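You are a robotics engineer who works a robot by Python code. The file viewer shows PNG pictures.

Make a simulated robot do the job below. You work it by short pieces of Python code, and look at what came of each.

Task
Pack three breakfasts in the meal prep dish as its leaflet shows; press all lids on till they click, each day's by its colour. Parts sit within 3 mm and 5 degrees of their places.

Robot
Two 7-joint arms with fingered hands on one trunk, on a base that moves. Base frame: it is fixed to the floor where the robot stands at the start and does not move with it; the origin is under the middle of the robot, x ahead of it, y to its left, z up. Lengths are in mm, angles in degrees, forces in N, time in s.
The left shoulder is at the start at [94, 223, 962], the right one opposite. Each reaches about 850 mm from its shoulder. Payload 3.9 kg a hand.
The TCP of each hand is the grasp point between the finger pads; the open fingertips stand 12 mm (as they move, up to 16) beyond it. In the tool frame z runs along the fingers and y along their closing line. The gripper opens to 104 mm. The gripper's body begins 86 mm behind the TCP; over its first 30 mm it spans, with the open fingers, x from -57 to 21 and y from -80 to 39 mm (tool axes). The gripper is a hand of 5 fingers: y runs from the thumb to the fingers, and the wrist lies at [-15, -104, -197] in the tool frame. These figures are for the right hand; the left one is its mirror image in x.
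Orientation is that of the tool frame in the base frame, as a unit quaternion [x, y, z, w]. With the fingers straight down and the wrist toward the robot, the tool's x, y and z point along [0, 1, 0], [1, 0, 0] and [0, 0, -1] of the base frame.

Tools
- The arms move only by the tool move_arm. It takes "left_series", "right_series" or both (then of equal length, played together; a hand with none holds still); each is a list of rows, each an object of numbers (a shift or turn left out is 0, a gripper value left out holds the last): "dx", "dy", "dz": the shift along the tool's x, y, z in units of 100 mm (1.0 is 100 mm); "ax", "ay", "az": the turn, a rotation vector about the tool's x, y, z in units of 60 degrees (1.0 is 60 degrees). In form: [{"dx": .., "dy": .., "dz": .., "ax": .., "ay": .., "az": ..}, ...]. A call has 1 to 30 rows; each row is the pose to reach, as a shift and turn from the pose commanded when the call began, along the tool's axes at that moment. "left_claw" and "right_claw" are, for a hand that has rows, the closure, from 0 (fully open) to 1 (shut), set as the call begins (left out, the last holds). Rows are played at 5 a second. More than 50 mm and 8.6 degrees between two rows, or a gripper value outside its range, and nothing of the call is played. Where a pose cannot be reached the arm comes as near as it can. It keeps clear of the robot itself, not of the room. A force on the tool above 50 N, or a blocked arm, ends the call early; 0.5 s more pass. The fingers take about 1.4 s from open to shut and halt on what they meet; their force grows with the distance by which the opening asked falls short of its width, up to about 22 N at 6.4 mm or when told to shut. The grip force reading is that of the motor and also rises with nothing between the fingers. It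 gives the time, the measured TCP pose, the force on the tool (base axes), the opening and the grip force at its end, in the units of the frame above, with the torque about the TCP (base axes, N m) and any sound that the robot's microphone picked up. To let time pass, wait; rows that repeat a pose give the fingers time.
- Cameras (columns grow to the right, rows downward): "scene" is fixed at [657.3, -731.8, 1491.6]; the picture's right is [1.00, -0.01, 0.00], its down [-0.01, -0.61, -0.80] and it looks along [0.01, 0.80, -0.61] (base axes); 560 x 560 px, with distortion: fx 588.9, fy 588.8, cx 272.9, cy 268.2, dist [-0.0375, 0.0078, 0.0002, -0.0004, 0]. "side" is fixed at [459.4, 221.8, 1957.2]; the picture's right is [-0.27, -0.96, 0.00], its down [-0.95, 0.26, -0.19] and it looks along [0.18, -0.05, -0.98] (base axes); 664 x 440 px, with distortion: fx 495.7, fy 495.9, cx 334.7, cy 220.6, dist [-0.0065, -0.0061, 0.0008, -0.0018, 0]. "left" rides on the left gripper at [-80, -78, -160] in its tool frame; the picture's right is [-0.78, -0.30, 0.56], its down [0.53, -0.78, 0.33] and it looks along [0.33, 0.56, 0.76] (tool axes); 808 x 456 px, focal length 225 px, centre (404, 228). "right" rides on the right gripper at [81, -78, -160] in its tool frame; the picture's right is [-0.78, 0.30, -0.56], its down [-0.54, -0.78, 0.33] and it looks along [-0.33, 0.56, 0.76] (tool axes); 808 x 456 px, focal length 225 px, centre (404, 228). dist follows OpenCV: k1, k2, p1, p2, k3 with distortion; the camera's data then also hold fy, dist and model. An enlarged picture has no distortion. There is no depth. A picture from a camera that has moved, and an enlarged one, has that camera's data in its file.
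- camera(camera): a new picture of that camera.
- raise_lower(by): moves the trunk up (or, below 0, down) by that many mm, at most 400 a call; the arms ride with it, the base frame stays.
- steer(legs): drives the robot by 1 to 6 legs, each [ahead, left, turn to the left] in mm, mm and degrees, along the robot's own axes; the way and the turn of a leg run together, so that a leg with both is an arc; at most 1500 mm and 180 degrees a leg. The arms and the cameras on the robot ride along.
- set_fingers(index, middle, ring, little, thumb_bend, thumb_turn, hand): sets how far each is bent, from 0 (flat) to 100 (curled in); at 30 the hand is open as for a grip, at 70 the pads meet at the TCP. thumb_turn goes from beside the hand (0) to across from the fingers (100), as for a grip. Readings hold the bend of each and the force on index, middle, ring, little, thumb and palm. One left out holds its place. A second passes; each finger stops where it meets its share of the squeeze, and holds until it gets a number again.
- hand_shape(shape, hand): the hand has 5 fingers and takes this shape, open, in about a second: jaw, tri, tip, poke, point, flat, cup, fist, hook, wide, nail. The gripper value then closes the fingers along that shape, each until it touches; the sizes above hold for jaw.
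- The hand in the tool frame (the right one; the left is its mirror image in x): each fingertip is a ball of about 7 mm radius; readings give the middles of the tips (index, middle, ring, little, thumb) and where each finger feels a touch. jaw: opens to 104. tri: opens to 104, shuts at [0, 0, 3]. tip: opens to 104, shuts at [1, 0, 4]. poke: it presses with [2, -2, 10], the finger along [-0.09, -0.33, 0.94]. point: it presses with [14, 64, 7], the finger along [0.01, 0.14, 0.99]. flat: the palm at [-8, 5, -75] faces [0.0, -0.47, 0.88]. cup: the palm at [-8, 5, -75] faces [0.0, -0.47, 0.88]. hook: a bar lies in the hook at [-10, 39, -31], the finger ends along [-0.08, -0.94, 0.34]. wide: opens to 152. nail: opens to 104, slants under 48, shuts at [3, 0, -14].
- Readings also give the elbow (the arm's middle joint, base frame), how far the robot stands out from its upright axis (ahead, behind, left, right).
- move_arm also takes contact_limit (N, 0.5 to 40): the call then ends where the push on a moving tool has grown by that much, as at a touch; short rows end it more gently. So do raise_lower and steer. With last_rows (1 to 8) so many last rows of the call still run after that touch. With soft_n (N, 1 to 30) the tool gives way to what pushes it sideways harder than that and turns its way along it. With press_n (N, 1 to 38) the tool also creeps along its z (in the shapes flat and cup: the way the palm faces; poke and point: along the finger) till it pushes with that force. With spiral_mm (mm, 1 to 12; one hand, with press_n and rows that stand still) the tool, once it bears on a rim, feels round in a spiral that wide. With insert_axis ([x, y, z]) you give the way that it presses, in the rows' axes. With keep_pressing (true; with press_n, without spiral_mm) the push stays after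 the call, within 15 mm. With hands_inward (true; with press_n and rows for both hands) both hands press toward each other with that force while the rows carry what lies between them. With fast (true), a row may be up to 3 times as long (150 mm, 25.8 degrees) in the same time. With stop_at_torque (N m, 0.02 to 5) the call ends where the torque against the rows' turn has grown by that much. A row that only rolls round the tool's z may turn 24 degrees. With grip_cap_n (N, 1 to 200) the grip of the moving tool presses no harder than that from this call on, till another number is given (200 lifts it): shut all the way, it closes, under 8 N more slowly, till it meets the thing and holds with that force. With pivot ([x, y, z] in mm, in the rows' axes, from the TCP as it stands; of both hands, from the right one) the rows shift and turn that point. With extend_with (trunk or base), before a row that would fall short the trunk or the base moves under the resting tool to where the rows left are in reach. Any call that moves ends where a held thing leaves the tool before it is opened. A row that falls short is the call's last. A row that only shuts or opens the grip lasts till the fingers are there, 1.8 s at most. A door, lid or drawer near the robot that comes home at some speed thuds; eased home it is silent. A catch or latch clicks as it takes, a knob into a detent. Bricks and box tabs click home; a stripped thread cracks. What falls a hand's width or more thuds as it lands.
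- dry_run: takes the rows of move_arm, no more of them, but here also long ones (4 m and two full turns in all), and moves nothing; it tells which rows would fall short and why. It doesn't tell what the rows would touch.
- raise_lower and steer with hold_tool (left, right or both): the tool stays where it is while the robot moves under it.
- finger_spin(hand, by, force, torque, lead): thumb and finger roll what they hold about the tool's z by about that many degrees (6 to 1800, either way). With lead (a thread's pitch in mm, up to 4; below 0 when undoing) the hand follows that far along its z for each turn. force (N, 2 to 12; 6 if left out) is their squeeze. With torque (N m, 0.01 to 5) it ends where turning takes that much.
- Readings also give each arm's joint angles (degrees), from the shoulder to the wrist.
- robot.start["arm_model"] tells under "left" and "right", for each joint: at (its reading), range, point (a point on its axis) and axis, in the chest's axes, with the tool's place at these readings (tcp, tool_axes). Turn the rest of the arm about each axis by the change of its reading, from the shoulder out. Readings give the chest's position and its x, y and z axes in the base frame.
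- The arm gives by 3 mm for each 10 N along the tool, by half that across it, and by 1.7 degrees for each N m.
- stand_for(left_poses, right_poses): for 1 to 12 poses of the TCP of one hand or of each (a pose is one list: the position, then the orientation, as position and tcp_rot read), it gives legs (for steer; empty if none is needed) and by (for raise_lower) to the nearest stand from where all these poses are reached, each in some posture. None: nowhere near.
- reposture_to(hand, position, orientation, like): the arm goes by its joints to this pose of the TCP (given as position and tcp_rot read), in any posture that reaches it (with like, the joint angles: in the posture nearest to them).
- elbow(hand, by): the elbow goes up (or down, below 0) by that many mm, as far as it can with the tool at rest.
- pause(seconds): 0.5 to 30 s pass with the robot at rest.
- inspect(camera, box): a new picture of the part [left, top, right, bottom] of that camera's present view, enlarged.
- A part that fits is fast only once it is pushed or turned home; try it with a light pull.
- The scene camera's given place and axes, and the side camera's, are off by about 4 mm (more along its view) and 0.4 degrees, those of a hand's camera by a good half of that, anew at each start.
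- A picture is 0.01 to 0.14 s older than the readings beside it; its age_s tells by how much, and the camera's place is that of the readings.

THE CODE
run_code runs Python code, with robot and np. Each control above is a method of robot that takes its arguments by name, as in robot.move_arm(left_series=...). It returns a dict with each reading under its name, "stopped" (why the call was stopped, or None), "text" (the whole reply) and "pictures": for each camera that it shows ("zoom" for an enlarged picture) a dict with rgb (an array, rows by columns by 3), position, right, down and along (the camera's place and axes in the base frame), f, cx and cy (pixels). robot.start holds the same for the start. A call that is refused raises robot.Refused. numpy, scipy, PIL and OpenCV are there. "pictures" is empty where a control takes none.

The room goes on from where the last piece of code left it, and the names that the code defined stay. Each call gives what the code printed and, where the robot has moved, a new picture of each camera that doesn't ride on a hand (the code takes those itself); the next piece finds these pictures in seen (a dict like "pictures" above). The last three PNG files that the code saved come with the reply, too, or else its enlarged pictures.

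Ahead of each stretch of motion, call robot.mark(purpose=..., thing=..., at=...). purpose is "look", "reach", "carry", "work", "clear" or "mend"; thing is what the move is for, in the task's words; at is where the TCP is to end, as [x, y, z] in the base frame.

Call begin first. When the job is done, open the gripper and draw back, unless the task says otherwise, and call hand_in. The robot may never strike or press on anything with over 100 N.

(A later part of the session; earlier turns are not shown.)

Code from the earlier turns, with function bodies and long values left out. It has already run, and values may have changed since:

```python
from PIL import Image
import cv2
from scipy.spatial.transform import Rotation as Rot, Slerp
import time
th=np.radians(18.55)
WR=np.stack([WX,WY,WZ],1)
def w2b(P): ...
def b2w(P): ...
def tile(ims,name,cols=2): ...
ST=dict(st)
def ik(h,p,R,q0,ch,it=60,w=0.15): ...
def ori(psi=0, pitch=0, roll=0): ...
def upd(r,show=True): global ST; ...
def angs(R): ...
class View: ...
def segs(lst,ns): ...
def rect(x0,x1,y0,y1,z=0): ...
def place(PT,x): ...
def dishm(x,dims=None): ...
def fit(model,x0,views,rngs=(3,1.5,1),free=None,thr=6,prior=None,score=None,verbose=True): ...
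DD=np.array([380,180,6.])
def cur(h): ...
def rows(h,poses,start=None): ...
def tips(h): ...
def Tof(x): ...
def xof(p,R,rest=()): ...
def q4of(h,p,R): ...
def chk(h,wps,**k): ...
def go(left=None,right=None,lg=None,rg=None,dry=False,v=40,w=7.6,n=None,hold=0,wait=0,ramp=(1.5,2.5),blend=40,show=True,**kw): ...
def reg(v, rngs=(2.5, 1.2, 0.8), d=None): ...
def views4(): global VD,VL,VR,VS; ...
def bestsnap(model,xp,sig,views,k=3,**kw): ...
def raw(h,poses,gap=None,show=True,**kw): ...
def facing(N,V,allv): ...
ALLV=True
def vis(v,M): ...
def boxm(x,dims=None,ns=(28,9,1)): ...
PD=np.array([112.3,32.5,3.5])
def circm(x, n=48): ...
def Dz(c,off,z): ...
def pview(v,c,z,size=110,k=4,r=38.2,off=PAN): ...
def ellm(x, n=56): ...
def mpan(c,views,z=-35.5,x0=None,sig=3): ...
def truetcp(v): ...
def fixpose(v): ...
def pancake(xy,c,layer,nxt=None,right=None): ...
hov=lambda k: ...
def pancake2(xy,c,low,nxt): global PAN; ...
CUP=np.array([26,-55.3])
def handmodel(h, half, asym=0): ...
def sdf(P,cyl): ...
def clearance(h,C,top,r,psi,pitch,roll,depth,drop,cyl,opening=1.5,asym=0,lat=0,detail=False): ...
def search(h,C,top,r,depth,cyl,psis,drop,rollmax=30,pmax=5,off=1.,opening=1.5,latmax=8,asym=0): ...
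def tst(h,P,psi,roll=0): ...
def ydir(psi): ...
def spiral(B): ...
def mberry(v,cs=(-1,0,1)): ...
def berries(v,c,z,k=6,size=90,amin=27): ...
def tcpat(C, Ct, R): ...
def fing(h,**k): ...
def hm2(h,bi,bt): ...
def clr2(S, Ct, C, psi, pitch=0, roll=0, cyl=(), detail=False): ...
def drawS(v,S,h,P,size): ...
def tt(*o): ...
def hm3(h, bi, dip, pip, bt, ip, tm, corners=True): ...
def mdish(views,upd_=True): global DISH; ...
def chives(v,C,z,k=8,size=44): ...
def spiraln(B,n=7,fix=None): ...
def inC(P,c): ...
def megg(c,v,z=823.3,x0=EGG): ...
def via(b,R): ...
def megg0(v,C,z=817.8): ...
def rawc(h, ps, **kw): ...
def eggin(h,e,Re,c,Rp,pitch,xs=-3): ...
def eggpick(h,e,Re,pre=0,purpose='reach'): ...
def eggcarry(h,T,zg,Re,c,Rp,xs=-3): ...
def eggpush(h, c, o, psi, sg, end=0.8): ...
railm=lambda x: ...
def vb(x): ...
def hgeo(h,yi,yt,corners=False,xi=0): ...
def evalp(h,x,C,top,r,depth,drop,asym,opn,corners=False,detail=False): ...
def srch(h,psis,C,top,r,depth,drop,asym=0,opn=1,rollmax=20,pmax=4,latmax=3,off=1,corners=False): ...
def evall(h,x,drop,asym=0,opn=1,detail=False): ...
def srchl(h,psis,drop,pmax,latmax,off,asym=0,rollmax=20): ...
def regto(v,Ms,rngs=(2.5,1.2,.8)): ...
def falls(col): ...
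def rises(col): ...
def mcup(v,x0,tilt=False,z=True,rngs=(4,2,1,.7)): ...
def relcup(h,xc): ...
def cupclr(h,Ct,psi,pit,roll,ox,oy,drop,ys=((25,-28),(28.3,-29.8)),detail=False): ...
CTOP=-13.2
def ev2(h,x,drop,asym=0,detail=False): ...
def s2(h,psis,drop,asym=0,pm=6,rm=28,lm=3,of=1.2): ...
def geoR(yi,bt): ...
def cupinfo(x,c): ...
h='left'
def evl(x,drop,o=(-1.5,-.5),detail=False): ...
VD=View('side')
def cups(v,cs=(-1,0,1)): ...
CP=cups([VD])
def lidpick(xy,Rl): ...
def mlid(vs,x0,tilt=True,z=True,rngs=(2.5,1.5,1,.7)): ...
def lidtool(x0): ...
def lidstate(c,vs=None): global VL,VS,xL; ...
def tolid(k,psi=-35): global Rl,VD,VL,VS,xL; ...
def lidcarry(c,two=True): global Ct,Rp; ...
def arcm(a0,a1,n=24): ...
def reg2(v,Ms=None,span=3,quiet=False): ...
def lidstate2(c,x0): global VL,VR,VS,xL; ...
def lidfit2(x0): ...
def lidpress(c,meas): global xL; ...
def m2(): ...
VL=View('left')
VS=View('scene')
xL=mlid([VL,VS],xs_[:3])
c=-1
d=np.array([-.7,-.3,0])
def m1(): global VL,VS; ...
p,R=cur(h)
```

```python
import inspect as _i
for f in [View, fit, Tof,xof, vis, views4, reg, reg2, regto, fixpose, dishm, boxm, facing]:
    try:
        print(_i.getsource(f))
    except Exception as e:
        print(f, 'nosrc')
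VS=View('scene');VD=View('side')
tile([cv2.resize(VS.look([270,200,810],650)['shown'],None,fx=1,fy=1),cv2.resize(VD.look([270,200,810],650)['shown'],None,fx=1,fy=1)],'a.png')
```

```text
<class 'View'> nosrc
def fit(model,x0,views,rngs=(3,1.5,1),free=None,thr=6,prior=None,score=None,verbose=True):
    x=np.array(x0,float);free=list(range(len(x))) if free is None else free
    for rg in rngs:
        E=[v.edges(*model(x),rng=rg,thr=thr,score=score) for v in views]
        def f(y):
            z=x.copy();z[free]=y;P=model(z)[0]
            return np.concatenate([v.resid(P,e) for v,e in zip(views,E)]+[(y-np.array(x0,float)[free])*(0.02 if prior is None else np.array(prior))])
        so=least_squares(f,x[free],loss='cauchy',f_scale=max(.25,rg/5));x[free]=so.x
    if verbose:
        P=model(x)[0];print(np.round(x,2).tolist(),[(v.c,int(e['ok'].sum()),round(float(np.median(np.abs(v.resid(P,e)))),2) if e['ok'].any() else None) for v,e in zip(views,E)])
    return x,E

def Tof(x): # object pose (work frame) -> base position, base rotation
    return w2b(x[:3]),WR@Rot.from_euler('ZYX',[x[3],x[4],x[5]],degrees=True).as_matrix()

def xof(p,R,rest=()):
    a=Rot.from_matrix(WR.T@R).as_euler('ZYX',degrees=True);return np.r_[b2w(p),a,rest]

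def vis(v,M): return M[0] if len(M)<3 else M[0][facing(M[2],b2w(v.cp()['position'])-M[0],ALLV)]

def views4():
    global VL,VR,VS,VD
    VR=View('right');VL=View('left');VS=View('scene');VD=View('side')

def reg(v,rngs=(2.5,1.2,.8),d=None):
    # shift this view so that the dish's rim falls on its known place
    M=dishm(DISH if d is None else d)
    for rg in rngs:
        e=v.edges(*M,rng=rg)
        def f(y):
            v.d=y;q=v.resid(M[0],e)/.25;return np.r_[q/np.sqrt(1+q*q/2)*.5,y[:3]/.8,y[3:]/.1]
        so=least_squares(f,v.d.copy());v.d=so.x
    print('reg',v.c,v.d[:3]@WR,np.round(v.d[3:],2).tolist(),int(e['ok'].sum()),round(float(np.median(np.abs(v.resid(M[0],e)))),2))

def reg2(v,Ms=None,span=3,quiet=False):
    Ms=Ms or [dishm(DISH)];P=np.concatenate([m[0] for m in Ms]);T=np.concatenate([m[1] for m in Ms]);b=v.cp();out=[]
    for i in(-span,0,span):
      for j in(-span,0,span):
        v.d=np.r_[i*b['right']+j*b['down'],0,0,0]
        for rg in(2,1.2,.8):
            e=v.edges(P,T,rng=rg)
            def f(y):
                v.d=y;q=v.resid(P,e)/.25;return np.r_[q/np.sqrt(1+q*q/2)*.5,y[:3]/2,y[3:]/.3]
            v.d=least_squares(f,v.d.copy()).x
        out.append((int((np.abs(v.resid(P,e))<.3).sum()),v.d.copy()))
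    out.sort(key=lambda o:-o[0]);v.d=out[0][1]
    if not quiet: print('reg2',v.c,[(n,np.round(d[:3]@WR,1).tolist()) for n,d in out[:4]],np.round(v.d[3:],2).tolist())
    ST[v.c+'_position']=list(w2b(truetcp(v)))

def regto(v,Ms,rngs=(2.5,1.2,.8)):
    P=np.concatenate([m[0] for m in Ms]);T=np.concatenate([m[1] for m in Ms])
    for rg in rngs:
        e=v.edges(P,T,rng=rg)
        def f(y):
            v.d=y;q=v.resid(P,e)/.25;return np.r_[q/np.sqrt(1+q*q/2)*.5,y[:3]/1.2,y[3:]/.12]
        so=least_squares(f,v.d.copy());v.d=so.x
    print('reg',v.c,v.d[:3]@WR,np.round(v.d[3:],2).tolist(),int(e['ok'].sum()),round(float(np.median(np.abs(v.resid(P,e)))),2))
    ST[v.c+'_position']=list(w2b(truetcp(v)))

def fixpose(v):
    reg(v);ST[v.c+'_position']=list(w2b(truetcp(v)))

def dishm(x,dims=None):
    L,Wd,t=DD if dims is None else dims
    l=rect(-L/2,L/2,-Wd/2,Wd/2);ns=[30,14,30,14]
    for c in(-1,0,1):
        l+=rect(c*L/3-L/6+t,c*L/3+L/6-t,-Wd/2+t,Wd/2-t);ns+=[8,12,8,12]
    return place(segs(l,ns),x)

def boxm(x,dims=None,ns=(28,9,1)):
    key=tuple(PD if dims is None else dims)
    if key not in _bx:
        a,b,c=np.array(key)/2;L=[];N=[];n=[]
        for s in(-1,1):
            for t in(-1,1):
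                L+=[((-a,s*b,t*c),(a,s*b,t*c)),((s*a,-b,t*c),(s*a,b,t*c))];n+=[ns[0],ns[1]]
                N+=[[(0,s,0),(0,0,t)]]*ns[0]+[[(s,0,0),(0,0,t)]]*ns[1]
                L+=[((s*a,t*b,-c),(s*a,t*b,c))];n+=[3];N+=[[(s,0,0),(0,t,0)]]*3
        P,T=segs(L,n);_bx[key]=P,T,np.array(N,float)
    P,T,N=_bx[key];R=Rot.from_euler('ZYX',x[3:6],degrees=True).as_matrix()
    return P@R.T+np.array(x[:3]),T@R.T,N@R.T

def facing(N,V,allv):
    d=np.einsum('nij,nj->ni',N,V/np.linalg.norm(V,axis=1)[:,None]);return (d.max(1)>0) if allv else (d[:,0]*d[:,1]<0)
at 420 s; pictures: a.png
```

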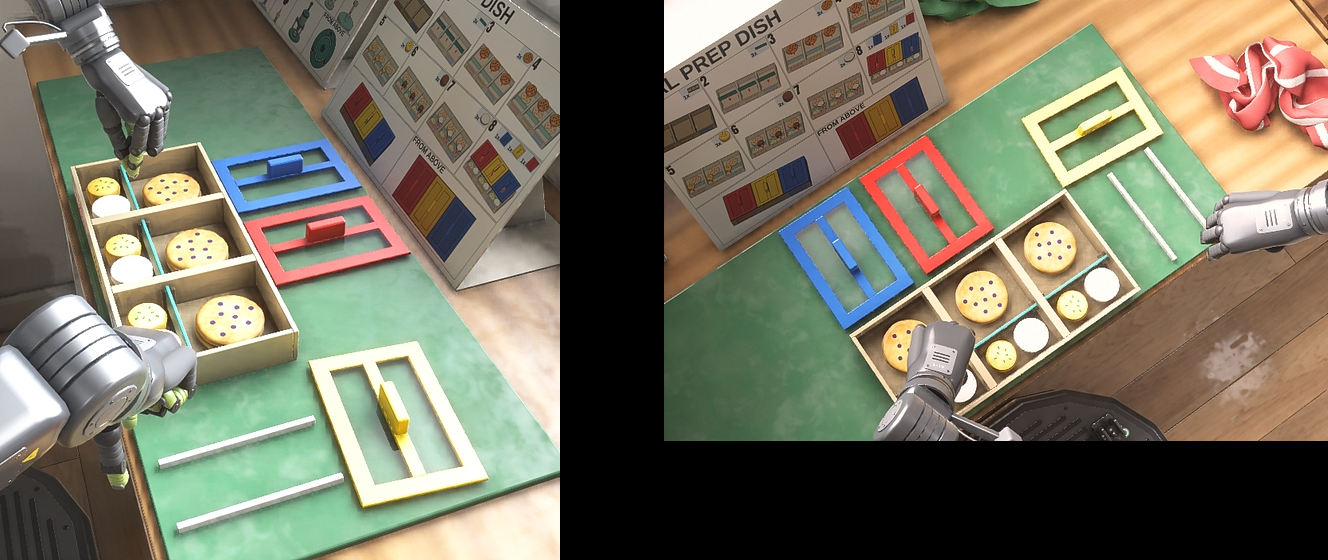

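```python
ims=[]
for P in ([200,285,805],[481,243,805]):
    for v in (VS,VD):
        ims.append(v.look(P,230)['shown'])
print([i.shape for i in ims])
tile(ims,'a.png',2)
print(th, cur('left'), cur('right'))
print([m for m in dir(VS) if not m.startswith('__')])
```

```text
[(560, 560, 3), (441, 664, 3), (560, 560, 3), (441, 664, 3)]
0.32375857624494814 (array([ 91.7,  67.9, 884.1]), array([[ 0.5,  0.9, -0. ],
       [ 0.9, -0.5, -0.1],
       [-0.1, -0. , -1. ]])) (array([479.6, -15.9, 889.5]), array([[-1. ,  0.2,  0. ],
       [ 0.2,  1. ,  0. ],
       [ 0. ,  0. , -1. ]]))
['H', 'W', 'b', 'c', 'cp', 'd', 'edges', 'look', 'norm', 'ortho', 'resid', 'sample', 'state', 't', 'tile', 'tm', 'zf']
at 420 s; pictures: a.png
```

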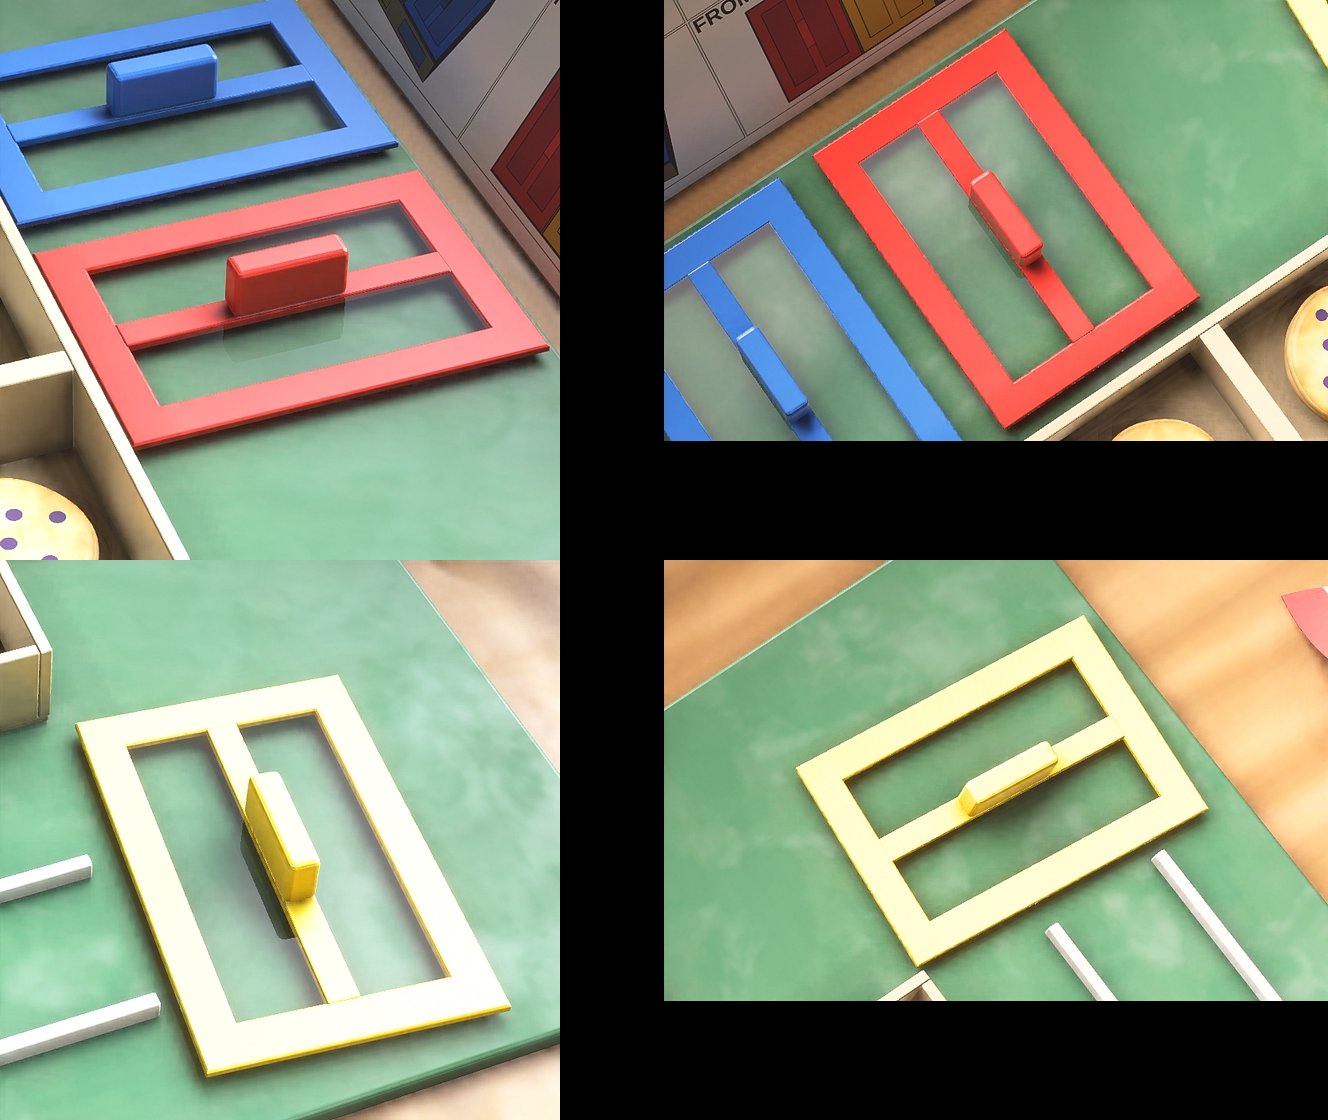

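```python
LD=[124,178,90,144,14]
def lidm(x):
    a,b,c,d,e=np.array(x[6:11] if len(x)>6 else LD)/2
    l=rect(-a,a,-b,b)+rect(-c,c,-d,d);ns=[16,22,16,22,12,18,12,18]
    for s in(-1,1):
        l+=[((s*e,-d,0),(s*e,-32,0)),((s*e,32,0),(s*e,d,0))];ns+=[4,4]
    return place(segs(l,ns),x)
LX={}
for nm,x0 in (('red',[200,285,798.5,0,0,0]),('blue',[55,285,798.5,0,0,0]),('yellow',[481,243,798.5,84.4,0,0])):
    x=bestsnap(lidm,x0,[4,4,0,2],[VS,VD],k=2,size=240)
    x,E=fit(lidm,list(x)+LD,[VS,VD],rngs=(2.5,1.5,1,.8),free=[0,1,2,3,6,7,8,9,10])
    LX[nm]=x
ims=[]
for nm in ('red','yellow'):
    for v in (VS,VD): ims.append(v.look(LX[nm][:3],230,lidm(LX[nm])[0])['shown'])
tile(ims,'a.png',2)
```

```text
[230, 229]
[200.49, 285.48, 798.47, 0.07, 0.0, 0.0, 124.5, 177.63, 88.22, 143.72, 14.05] [('scene', 152, 0.1), ('side', 152, 0.07)]
[233, 233]
[54.98, 285.26, 798.5, 0.1, 0.0, 0.0, 124.31, 177.6, 88.22, 143.92, 13.44] [('scene', 149, 0.1), ('side', 152, 0.1)]
[247, 247]
[479.98, 242.34, 797.97, 84.44, 0.0, 0.0, 123.99, 179.1, 89.17, 142.67, 13.58] [('scene', 149, 0.09), ('side', 149, 0.1)]
at 420 s; pictures: a.png
```

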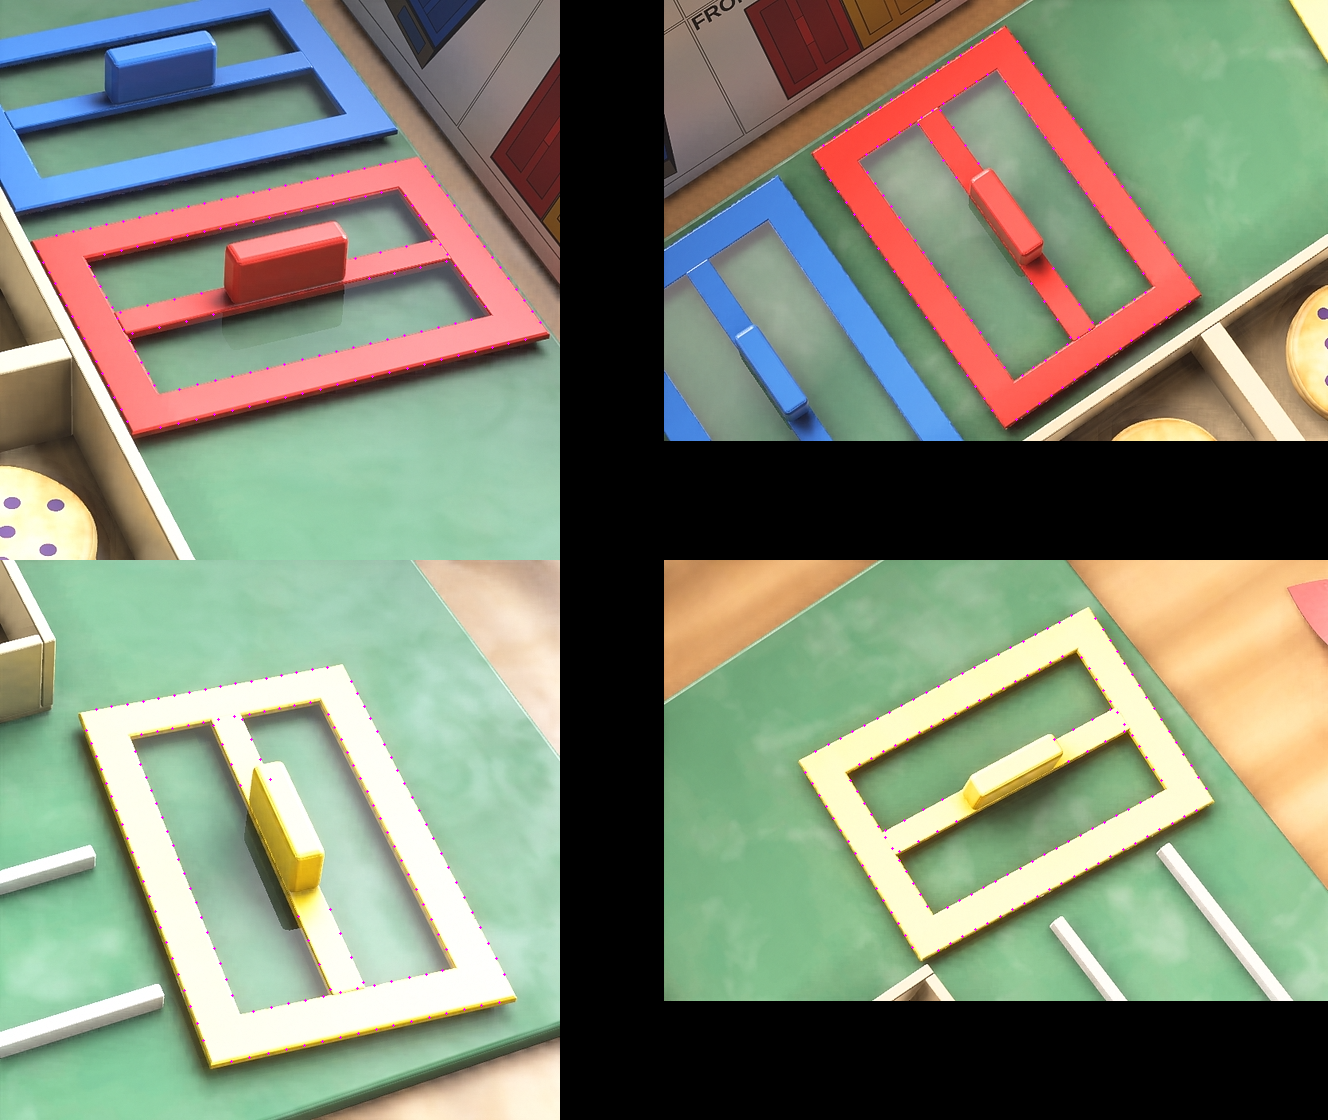

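```python
def Lp(x,p): 
    return place((np.atleast_2d(np.array(p,float)),np.zeros((1,3))),x)[0][0]
x=LX['yellow'];xr=LX['red']
ims=[VS.look(Lp(x,[-62,-89,-3]),60)['shown'],VS.look(Lp(x,[0,0,10]),80)['shown'],VS.look(Lp(xr,[62,89,-3]),60)['shown'],VS.look(Lp(xr,[0,0,10]),80)['shown']]
tile(ims,'a.png',2)
print(ALLV,PD,DD)
```

```text
True [112.3  32.5   3.5] [378.9 180.4   5.8]
at 420 s; pictures: a.png
```

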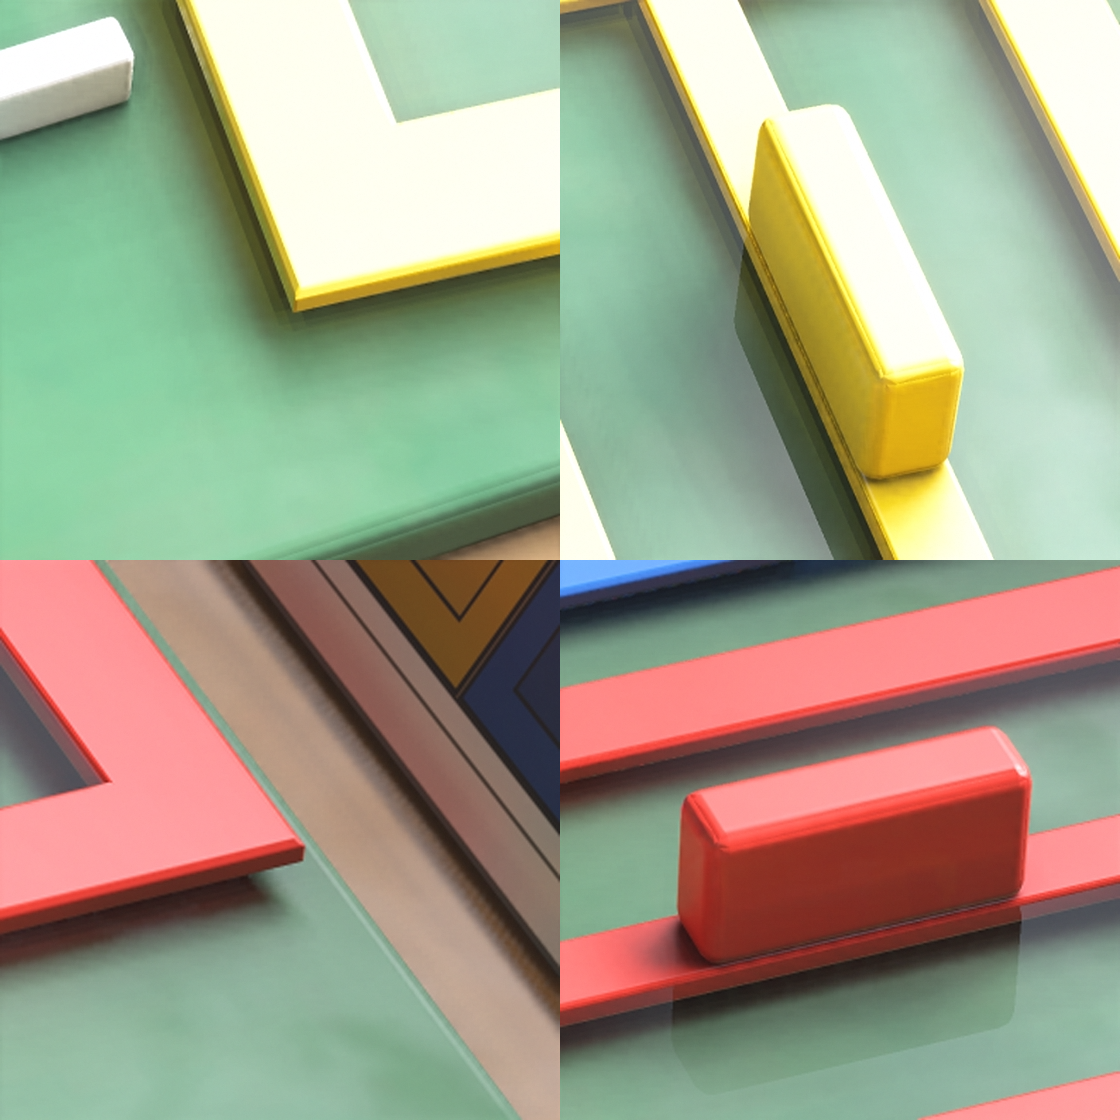

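```python
LD=[124,178,88.5,143,14,2.5]
_lc={}
def lidm(x):
    key=tuple(np.round(x[6:12],4)) if len(x)>6 else tuple(LD)
    if key not in _lc:
        a,b,c,d,e=np.array(key[:5])/2;t=key[5];L=[];ns=[];N=[]
        def ed(p,q,n,k):
            n=np.array(n,float)
            L.append(((*p,0),(*q,0)));ns.append(k);N.extend([[-n,-n]]*k)
            L.append(((*p,-t),(*q,-t)));ns.append(k);N.extend([[n,n]]*k)
        for s in(-1,1):
            ed((s*a,-b),(s*a,b),(s,0,0),22);ed((-a,s*b),(a,s*b),(0,s,0),16)
            ed((s*c,-d),(s*c,d),(-s,0,0),18)
            for u in(-1,1):
                ed((u*(e+2),s*d),(u*c,s*d),(0,-s,0),6);ed((s*e,u*32),(s*e,u*d),(s,0,0),4)
        P,T=segs(L,ns);_lc[key]=P,T,np.array(N)
        if len(_lc)>400: _lc.clear();_lc[key]=P,T,np.array(N)
    P,T,N=_lc[key];R=Rot.from_euler('ZYX',x[3:6],degrees=True).as_matrix()
    return P@R.T+np.array(x[:3]),T@R.T,N@R.T
LY={}
for nm in LX:
    x,E=fit(lidm,list(LX[nm][:6])+LD,[VS,VD],rngs=(1.5,1,.8),free=[0,1,2,3,6,7,8,9,10,11]);LY[nm]=x
# handle
def hm(x): return boxm(x[:6],dims=(x[6],x[7],x[8]))
for nm in LX:
    x0=[*LY[nm][:2],810.5,LY[nm][3]+90,0,0,50,13,23]
    ALLV=False
    x,E=fit(hm,x0,[VS,VD],rngs=(2,1.2,.8),free=[0,1,2,6,7,8]);ALLV=True
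```

```text
[200.66, 285.18, 798.6, 0.06, 0.0, 0.0, 124.0, 178.0, 88.5, 143.0, 14.0, 2.5] [('scene', 151, 0.11), ('side', 152, 0.11)]
[55.0, 284.98, 798.52, 0.09, 0.0, 0.0, 124.0, 178.0, 88.5, 143.0, 14.0, 2.5] [('scene', 151, 0.11), ('side', 152, 0.1)]
[480.15, 242.09, 798.19, 84.4, 0.0, 0.0, 124.0, 178.0, 88.5, 143.0, 14.0, 2.5] [('scene', 150, 0.17), ('side', 152, 0.16)]
[200.15, 285.1, 810.59, 90.06, 0.0, 0.0, 49.04, 14.48, 20.88] [('scene', 77, 0.0), ('side', 77, 0.01)]
[55.79, 284.71, 810.86, 90.09, 0.0, 0.0, 48.3, 11.76, 24.58] [('scene', 80, 0.01), ('side', 80, 0.02)]
[479.59, 241.64, 809.22, 174.4, 0.0, 0.0, 48.14, 13.93, 25.09] [('scene', 77, 0.07), ('side', 79, 0.07)]
at 420 s; pictures: none, as the robot has not moved
```

```python
_src=_i.getsource(lidm).replace("tuple(np.round(x[6:12],4))","tuple(x[6:12])")
exec(_src)
for nm in LX:
    x,E=fit(lidm,list(LX[nm][:6])+LD,[VS,VD],rngs=(1.5,1,.8),free=[0,1,2,3,6,7,8,9,10,11]);LY[nm]=x
print(ST['left_fingertips'],ST['right_fingertips'])
for psi in(-90,90):
    print(psi,[round(q4of('left',np.array(p),ori(psi))) for p in ([200,285,812],[200,285,890],[58,91,890],[58,91,852],[55,285,812],[310,91,852],[184,91,852])])
    print(psi,[round(q4of('right',np.array(p),ori(psi))) for p in ([200,285,812],[200,285,890],[58,91,890],[58,91,852],[55,285,812],[310,91,852],[184,91,852])])
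print(round(q4of('right',np.array([480,242,812]),ori(-5.6))))
print({k:v for k,v in ST.items() if 'joint' in k or 'elbow' in k or 'chest' in k})
```

```text
[200.66, 285.47, 798.89, 0.07, 0.0, 0.0, 123.98, 177.3, 88.89, 143.85, 13.63, 3.05] [('scene', 148, 0.01), ('side', 152, 0.03)]
[55.01, 285.27, 798.72, 0.09, 0.0, 0.0, 124.14, 177.32, 88.64, 143.9, 13.46, 2.94] [('scene', 146, 0.09), ('side', 152, 0.09)]
[480.18, 242.54, 798.17, 84.43, 0.0, 0.0, 123.38, 178.66, 89.68, 142.7, 13.04, 2.52] [('scene', 141, 0.1), ('side', 152, 0.09)]
[[-1.3, 3.3, 4.1], [8.9, -3.4, -55.1], [25.1, -6.9, -62.8], [35.9, -7.3, -67.5], [2.7, -7.3, 4.1]] [[7.0, 9.8, 4.2], [-7.9, -3.2, -46.9], [-25.0, -7.3, -54.8], [-37.1, -8.5, -61.2], [-2.7, -45.6, 3.9]]
-90 [20, 24, 105, 103, 28, 85, 99]
-90 [20, 20, 51, 48, 20, 100, 81]
90 [20, 20, 99, 97, 21, 39, 77]
90 [24, 36, 90, 88, 20, 104, 101]
92
{'left_joint angles': [74.4, 49.8, -82.3, 123.3, 64.2, -55.5, 27.1], 'left_elbow': [240.5, 440.4, 1081.2], 'right_joint angles': [112.3, 97.8, -121.3, 128.7, 100.9, -49.8, -35.9], 'right_elbow': [341.9, -593.7, 1131.9], 'chest position': [147.0, -80.3, 1152.8], 'chest axes': [[0.944, 0.3251, -0.0563], [-0.3256, 0.9455, 0.0009], [0.0535, 0.0175, 0.9984]], "left joints allow a turn about the tool's z of": [200.0, -130.0], "right joints allow a turn about the tool's z of": [40.0, -180.0]}
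at 420 s; pictures: none, as the robot has not moved
```

```python
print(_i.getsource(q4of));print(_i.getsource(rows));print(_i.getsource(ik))
for P in ([200.6,285.4,812],[55,285.3,812]):
  for roll in (0,10,-10):
    R=ori(-90,0,roll)
    r=robot.dry_run(left_series=rows('left',[(np.array(P,float),R)]))
    print(P,roll,(WR.T@R)[:,2].round(2),round(q4of('left',np.array(P),R)),r['text'].split('fingertips')[0][:500])
print(b2w(ST['chest position']))
print({k:v for k,v in ST.items() if k not in('text',) and not k.startswith('left') and not k.startswith('right')})
```

```text
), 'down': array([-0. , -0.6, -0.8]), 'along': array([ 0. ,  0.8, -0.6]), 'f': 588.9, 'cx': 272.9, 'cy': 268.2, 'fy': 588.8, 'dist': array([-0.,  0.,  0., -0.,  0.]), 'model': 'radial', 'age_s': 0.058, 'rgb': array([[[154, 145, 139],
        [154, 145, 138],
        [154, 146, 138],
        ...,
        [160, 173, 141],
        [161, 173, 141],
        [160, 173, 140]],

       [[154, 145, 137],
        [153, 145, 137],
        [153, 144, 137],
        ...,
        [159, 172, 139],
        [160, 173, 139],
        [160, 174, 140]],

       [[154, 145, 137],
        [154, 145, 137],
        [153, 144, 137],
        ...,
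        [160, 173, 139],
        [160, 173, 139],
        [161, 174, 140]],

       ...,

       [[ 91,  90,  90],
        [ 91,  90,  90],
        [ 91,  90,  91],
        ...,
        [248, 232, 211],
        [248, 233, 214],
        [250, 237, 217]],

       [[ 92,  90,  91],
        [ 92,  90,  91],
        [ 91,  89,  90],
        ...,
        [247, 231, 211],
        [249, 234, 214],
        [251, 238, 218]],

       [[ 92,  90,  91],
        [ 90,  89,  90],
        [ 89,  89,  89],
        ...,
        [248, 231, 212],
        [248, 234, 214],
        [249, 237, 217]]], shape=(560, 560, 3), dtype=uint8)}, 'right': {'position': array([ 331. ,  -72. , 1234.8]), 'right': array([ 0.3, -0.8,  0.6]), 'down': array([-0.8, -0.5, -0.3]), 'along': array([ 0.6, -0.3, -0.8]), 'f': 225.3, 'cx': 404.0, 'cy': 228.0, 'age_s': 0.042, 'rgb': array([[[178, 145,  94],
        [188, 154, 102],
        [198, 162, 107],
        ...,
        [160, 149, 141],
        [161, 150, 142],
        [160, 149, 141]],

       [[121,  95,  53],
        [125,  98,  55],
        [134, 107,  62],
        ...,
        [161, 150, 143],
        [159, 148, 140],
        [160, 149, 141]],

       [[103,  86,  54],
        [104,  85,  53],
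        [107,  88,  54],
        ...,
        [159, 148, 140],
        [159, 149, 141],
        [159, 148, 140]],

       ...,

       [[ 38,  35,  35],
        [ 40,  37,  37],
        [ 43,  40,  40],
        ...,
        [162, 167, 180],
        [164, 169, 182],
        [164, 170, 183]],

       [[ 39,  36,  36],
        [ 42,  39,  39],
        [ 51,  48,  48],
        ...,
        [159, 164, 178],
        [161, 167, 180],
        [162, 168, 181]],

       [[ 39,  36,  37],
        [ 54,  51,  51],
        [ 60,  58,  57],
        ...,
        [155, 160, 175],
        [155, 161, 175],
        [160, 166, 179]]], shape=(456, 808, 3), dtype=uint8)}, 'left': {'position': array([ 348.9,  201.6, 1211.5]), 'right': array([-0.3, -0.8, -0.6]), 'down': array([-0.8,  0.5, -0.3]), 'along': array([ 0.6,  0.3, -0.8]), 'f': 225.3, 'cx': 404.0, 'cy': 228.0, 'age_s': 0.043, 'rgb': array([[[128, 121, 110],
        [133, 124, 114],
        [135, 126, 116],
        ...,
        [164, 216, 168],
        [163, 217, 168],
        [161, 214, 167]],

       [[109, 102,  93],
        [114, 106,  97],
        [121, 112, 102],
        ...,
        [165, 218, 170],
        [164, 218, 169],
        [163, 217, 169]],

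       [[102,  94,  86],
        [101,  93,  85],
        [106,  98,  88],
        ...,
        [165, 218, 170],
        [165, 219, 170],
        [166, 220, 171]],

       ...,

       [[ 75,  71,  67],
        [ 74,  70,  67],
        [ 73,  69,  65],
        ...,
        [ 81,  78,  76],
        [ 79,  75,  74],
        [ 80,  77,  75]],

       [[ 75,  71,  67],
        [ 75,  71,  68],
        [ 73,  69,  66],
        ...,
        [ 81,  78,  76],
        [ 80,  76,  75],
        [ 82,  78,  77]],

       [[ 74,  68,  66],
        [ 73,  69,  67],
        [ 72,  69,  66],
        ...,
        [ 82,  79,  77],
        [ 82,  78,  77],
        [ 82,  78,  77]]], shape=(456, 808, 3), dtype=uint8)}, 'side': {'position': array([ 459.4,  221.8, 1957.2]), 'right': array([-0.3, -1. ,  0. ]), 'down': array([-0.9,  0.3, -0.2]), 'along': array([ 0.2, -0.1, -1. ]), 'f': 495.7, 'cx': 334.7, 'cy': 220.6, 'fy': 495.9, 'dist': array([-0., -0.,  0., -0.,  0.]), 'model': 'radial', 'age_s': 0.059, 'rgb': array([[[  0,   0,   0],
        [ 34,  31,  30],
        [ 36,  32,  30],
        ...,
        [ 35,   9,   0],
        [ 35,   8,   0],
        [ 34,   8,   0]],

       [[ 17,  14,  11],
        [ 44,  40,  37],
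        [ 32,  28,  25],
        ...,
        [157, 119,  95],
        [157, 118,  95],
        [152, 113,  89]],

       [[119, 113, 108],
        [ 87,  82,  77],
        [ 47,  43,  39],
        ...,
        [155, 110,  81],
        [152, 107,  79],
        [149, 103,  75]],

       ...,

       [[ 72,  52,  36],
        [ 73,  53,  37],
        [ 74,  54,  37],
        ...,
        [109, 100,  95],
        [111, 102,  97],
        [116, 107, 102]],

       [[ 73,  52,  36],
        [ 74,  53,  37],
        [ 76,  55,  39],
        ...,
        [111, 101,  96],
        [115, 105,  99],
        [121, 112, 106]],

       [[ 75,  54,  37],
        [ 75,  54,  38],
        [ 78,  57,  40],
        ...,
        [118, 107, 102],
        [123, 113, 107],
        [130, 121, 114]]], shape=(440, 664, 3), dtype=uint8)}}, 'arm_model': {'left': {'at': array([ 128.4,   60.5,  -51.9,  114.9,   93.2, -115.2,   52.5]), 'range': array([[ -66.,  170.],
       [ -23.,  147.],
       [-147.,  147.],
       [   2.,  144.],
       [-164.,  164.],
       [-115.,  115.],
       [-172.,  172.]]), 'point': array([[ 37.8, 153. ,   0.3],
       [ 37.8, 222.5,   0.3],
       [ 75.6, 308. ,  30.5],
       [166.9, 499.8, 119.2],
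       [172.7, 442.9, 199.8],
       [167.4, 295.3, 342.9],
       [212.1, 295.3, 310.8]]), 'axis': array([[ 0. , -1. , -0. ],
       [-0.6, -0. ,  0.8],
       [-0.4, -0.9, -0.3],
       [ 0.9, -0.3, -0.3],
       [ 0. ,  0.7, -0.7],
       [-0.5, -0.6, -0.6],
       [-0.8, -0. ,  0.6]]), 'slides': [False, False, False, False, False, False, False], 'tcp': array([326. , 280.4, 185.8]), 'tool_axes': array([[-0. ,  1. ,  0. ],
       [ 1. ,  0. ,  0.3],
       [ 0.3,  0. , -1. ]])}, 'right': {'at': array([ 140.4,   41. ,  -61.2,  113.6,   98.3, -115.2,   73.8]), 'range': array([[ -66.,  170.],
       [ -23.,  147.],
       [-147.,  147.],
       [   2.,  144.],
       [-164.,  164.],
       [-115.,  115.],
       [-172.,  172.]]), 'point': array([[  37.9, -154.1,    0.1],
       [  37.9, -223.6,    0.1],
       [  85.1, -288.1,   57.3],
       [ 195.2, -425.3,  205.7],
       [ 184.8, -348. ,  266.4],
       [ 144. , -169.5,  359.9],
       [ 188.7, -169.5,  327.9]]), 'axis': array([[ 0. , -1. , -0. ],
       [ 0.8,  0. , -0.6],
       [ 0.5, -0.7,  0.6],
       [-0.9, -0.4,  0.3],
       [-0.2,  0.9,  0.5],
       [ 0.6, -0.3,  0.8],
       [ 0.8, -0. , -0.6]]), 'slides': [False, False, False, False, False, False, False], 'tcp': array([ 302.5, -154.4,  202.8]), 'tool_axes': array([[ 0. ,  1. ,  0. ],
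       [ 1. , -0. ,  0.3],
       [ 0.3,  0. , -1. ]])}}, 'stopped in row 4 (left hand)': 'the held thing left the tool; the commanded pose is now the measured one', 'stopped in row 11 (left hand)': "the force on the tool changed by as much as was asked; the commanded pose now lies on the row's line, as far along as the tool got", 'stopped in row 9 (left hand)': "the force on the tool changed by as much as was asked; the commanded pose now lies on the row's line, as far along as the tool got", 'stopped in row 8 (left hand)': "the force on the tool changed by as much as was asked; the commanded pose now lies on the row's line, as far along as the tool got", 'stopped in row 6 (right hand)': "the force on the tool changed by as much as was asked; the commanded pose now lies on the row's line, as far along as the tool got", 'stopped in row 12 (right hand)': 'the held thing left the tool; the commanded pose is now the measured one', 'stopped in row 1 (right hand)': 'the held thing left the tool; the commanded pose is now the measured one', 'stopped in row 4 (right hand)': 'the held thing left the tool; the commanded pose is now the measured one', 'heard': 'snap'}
at 420 s; pictures: scene, side
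```

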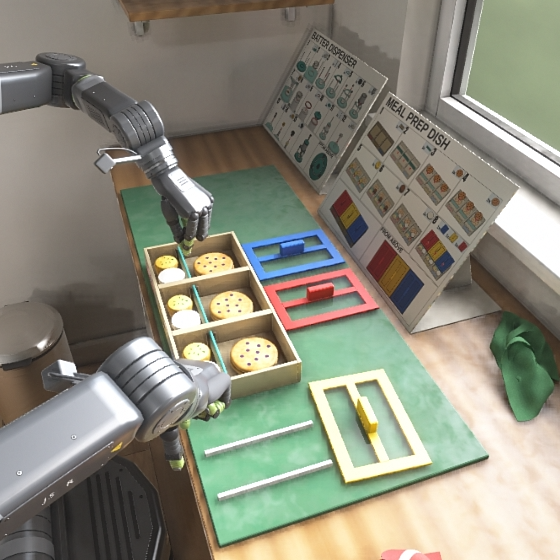

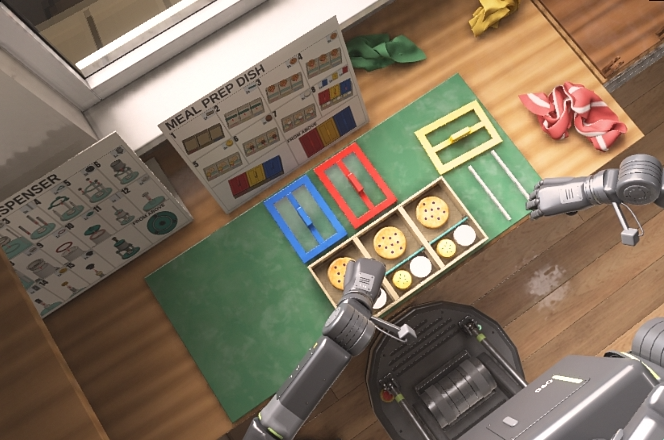

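```python
for P in ([200.6,285.4,812],[55,285.3,812]):
  for roll in (0,10,-10):
    R=ori(-90,0,roll)
    r=robot.dry_run(left_series=rows('left',[(np.array(P,float),R)]))
    print(P,roll,(WR.T@R)[:,2].round(2).tolist(),round(q4of('left',np.array(P),R)),r['text'].split('fingertips')[0][:400])
print(b2w(ST['chest position']))
```

```text
[200.6, 285.4, 812] 0 [0.0, 0.0, -1.0] 20 left hand would fall short: row 1 (row 1: the arm is stretched; short by 4.0 mm and 1.0 degrees; the last pose is in reach with the trunk moved by -150.0 mm; with extend_with the robot looks for a place from which the rows are in reach)
left 
[200.6, 285.4, 812] 10 [0.0, 0.17, -0.98] 40 every row is in reach
left 
[200.6, 285.4, 812] -10 [-0.0, -0.17, -0.98] 20 left hand would fall short: row 1 (row 1: the arm is stretched; short by 29.0 mm and 4.0 degrees; the last pose is in reach with the trunk moved by -200.0 mm; with extend_with the robot looks for a place from which the rows are in reach)
left 
[55, 285.3, 812] 0 [0.0, 0.0, -1.0] 28 every row is in reach
left 
[55, 285.3, 812] 10 [0.0, 0.17, -0.98] 50 every row is in reach
left 
[55, 285.3, 812] -10 [-0.0, -0.17, -0.98] 20 left hand would fall short: row 1 (row 1: the arm is stretched; short by 16.0 mm and 3.0 degrees; the last pose is in reach with the trunk moved by -150.0 mm; with extend_with the robot looks for a place from which the rows are in reach)
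left 
[ 175.1 -340.4 1152.8]
at 420 s; pictures: scene, side
```

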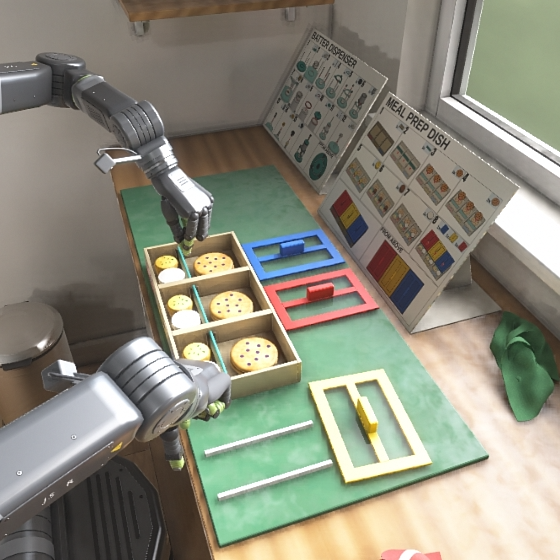

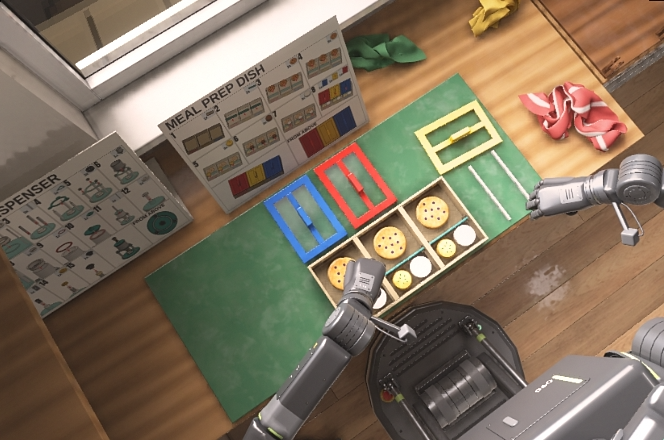

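```python
LD=[124,177.8,88.9,143.6,13.5,3.0]
for nm in LY: LY[nm]=LY[nm][:6]
h='left'
robot.mark(purpose='reach',thing='red lid (MON)',at=list(map(float,w2b([200.6,285.4,813]))))
r=robot.hand_shape(shape='tri',hand='left');upd(r,False)
print(ST['left_fingertips'],ST['left_opening'] if 'left_opening' in ST else None)
print(Dz(-1,[0,0],0),Dz(-1,[0,0],839))
R=ori(-90,0,12)
wps=[(np.array([185,255,880.]),R),(np.array([200.6,284.5,846.]),R)]
chk('left',wps)
r=go(left=wps,lg=42,grip_cap_n=20)
print(ST['left_fingertips']);print(tips('left'))
```

```text
[[-7.5, 55.9, 2.7], [10.5, 52.6, 4.5], [24.1, -6.7, -56.0], [36.0, -9.4, -63.3], [0.0, -52.8, 3.5]] None
[ 57.9  91.1 835.8] [  57.9   91.1 1674.8]
left [(120, 24), (112, 32), (104, 40), (94, 50), (84, 50), (72, 44), (60, 37), (52, 33), (48, 31)] [ 77   8 -77  49  97 -57 -64] elbow [ -77.3   10.5 1063.6]
t 423.8 stopped: None {}
  left [201.5 284.6 847.6] [-90.4  -0.3  12.2] F [ 0.5 -0.5 -1. ] gap 42.0 grip 0.0 ff [0.0, 0.0, 0.1, 0.0, 0.1, 0.1] q [ 77   8 -77  50  96 -57 -63]
[[-8.3, 28.3, 3.2], [8.9, 28.7, 4.6], [25.2, -7.3, -55.3], [37.0, -7.9, -61.1], [-0.6, -30.3, 3.3]]
[[229.7 277.  842.6]
 [230.3 294.1 844.9]
 [194.5 297.5 907. ]
 [194.  307.8 915.2]
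 [171.2 284.9 844.4]]
at 424 s; pictures: scene, side
```

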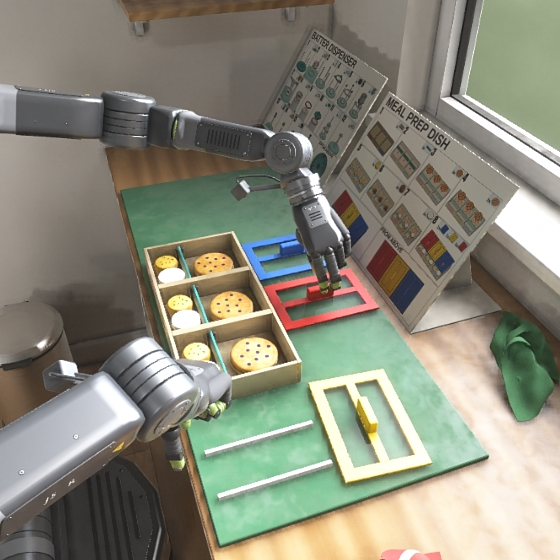

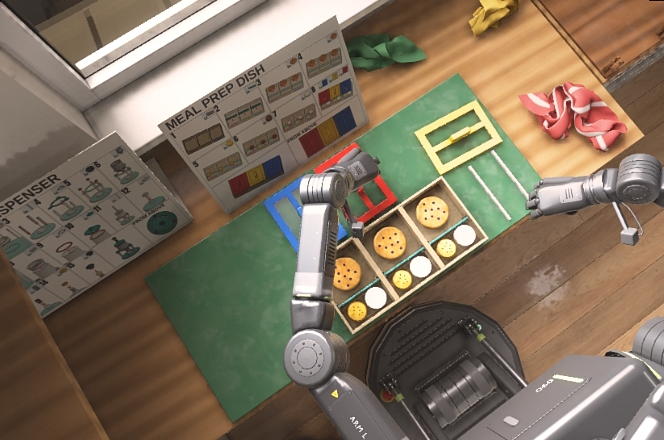

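```python
time.sleep(.5);views4()
print(cur('left')[0],angs(cur('left')[1]))
xv,_=fit(lidm,LY['red'],[VL],rngs=(3,1.5,1),free=[0,1,3])
print('hand cam - fixed',np.round(xv-LY['red'],2))
tile([VL.look(LY['red'][:3],260,vis(VL,lidm(xv)))['shown'],VS.look(np.r_[LY['red'][:2],825],120,tips('left'))['shown']],'a.png')
```

```text
[200.7 284.7 846.1] [-90.5  -0.2  12.1]
[200.16, 284.61, 798.89, -0.08, 0.0, 0.0] [('left', 131, 0.17)]
hand cam - fixed [-0.5 -0.9  0.  -0.1  0.   0. ]
at 424 s; pictures: a.png
```

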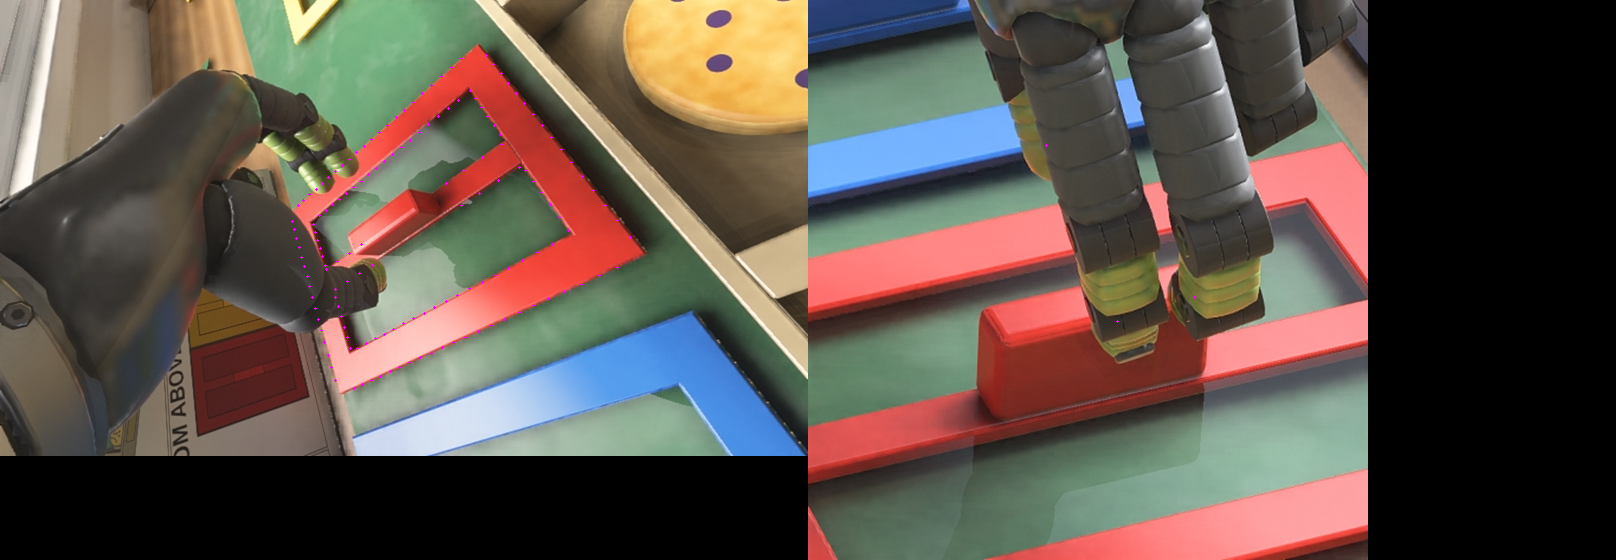

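```python
Pg=np.array([201.0,284.2,813.5])
r=go(left=[(Pg,R)],lg=34,v=14,n=6)
r=raw('left',[(Pg,R)]*2,gap=0,grip_cap_n=20)
print(tips('left'))
time.sleep(.3);views4()
xv,_=fit(lidm,xv,[VL,VS],rngs=(2,1.2,.8),free=[0,1,2,3,4,5])
tile([VL.look(LY['red'][:3],200,vis(VL,lidm(xv)))['shown'],VS.look(np.r_[LY['red'][:2],812],90,tips('left'))['shown']],'a.png')
```

```text
t 425.3 stopped: None {}
  left [201.7 284.2 814.1] [-89.8  -0.4  11.9] F [ 0.4  0.9 -0.3] gap 34.4 grip 0.0 ff [0.0, 0.0, 0.0, 0.0, 0.1, 0.0] q [ 75   7 -79  47  97 -54 -66]
t 426.2 stopped: None {}
  left [201.4 284.3 813.9] [-89.8   0.1  11.9] F [0.1 0.7 0.2] gap 19.1 grip 0.1 ff [0.0, 0.1, 0.1, 0.0, 0.1, 0.0] q [ 74   7 -78  47  98 -54 -66]
[[215.8 276.6 808.3]
 [216.  294.5 812.2]
 [194.  297.6 873.2]
 [193.3 306.3 881.8]
 [181.7 284.8 810.6]]
[199.53, 285.59, 798.33, 0.01, -0.01, 0.04] [('left', 115, 0.26), ('scene', 138, 0.07)]
at 426 s; pictures: scene, side, a.png
```

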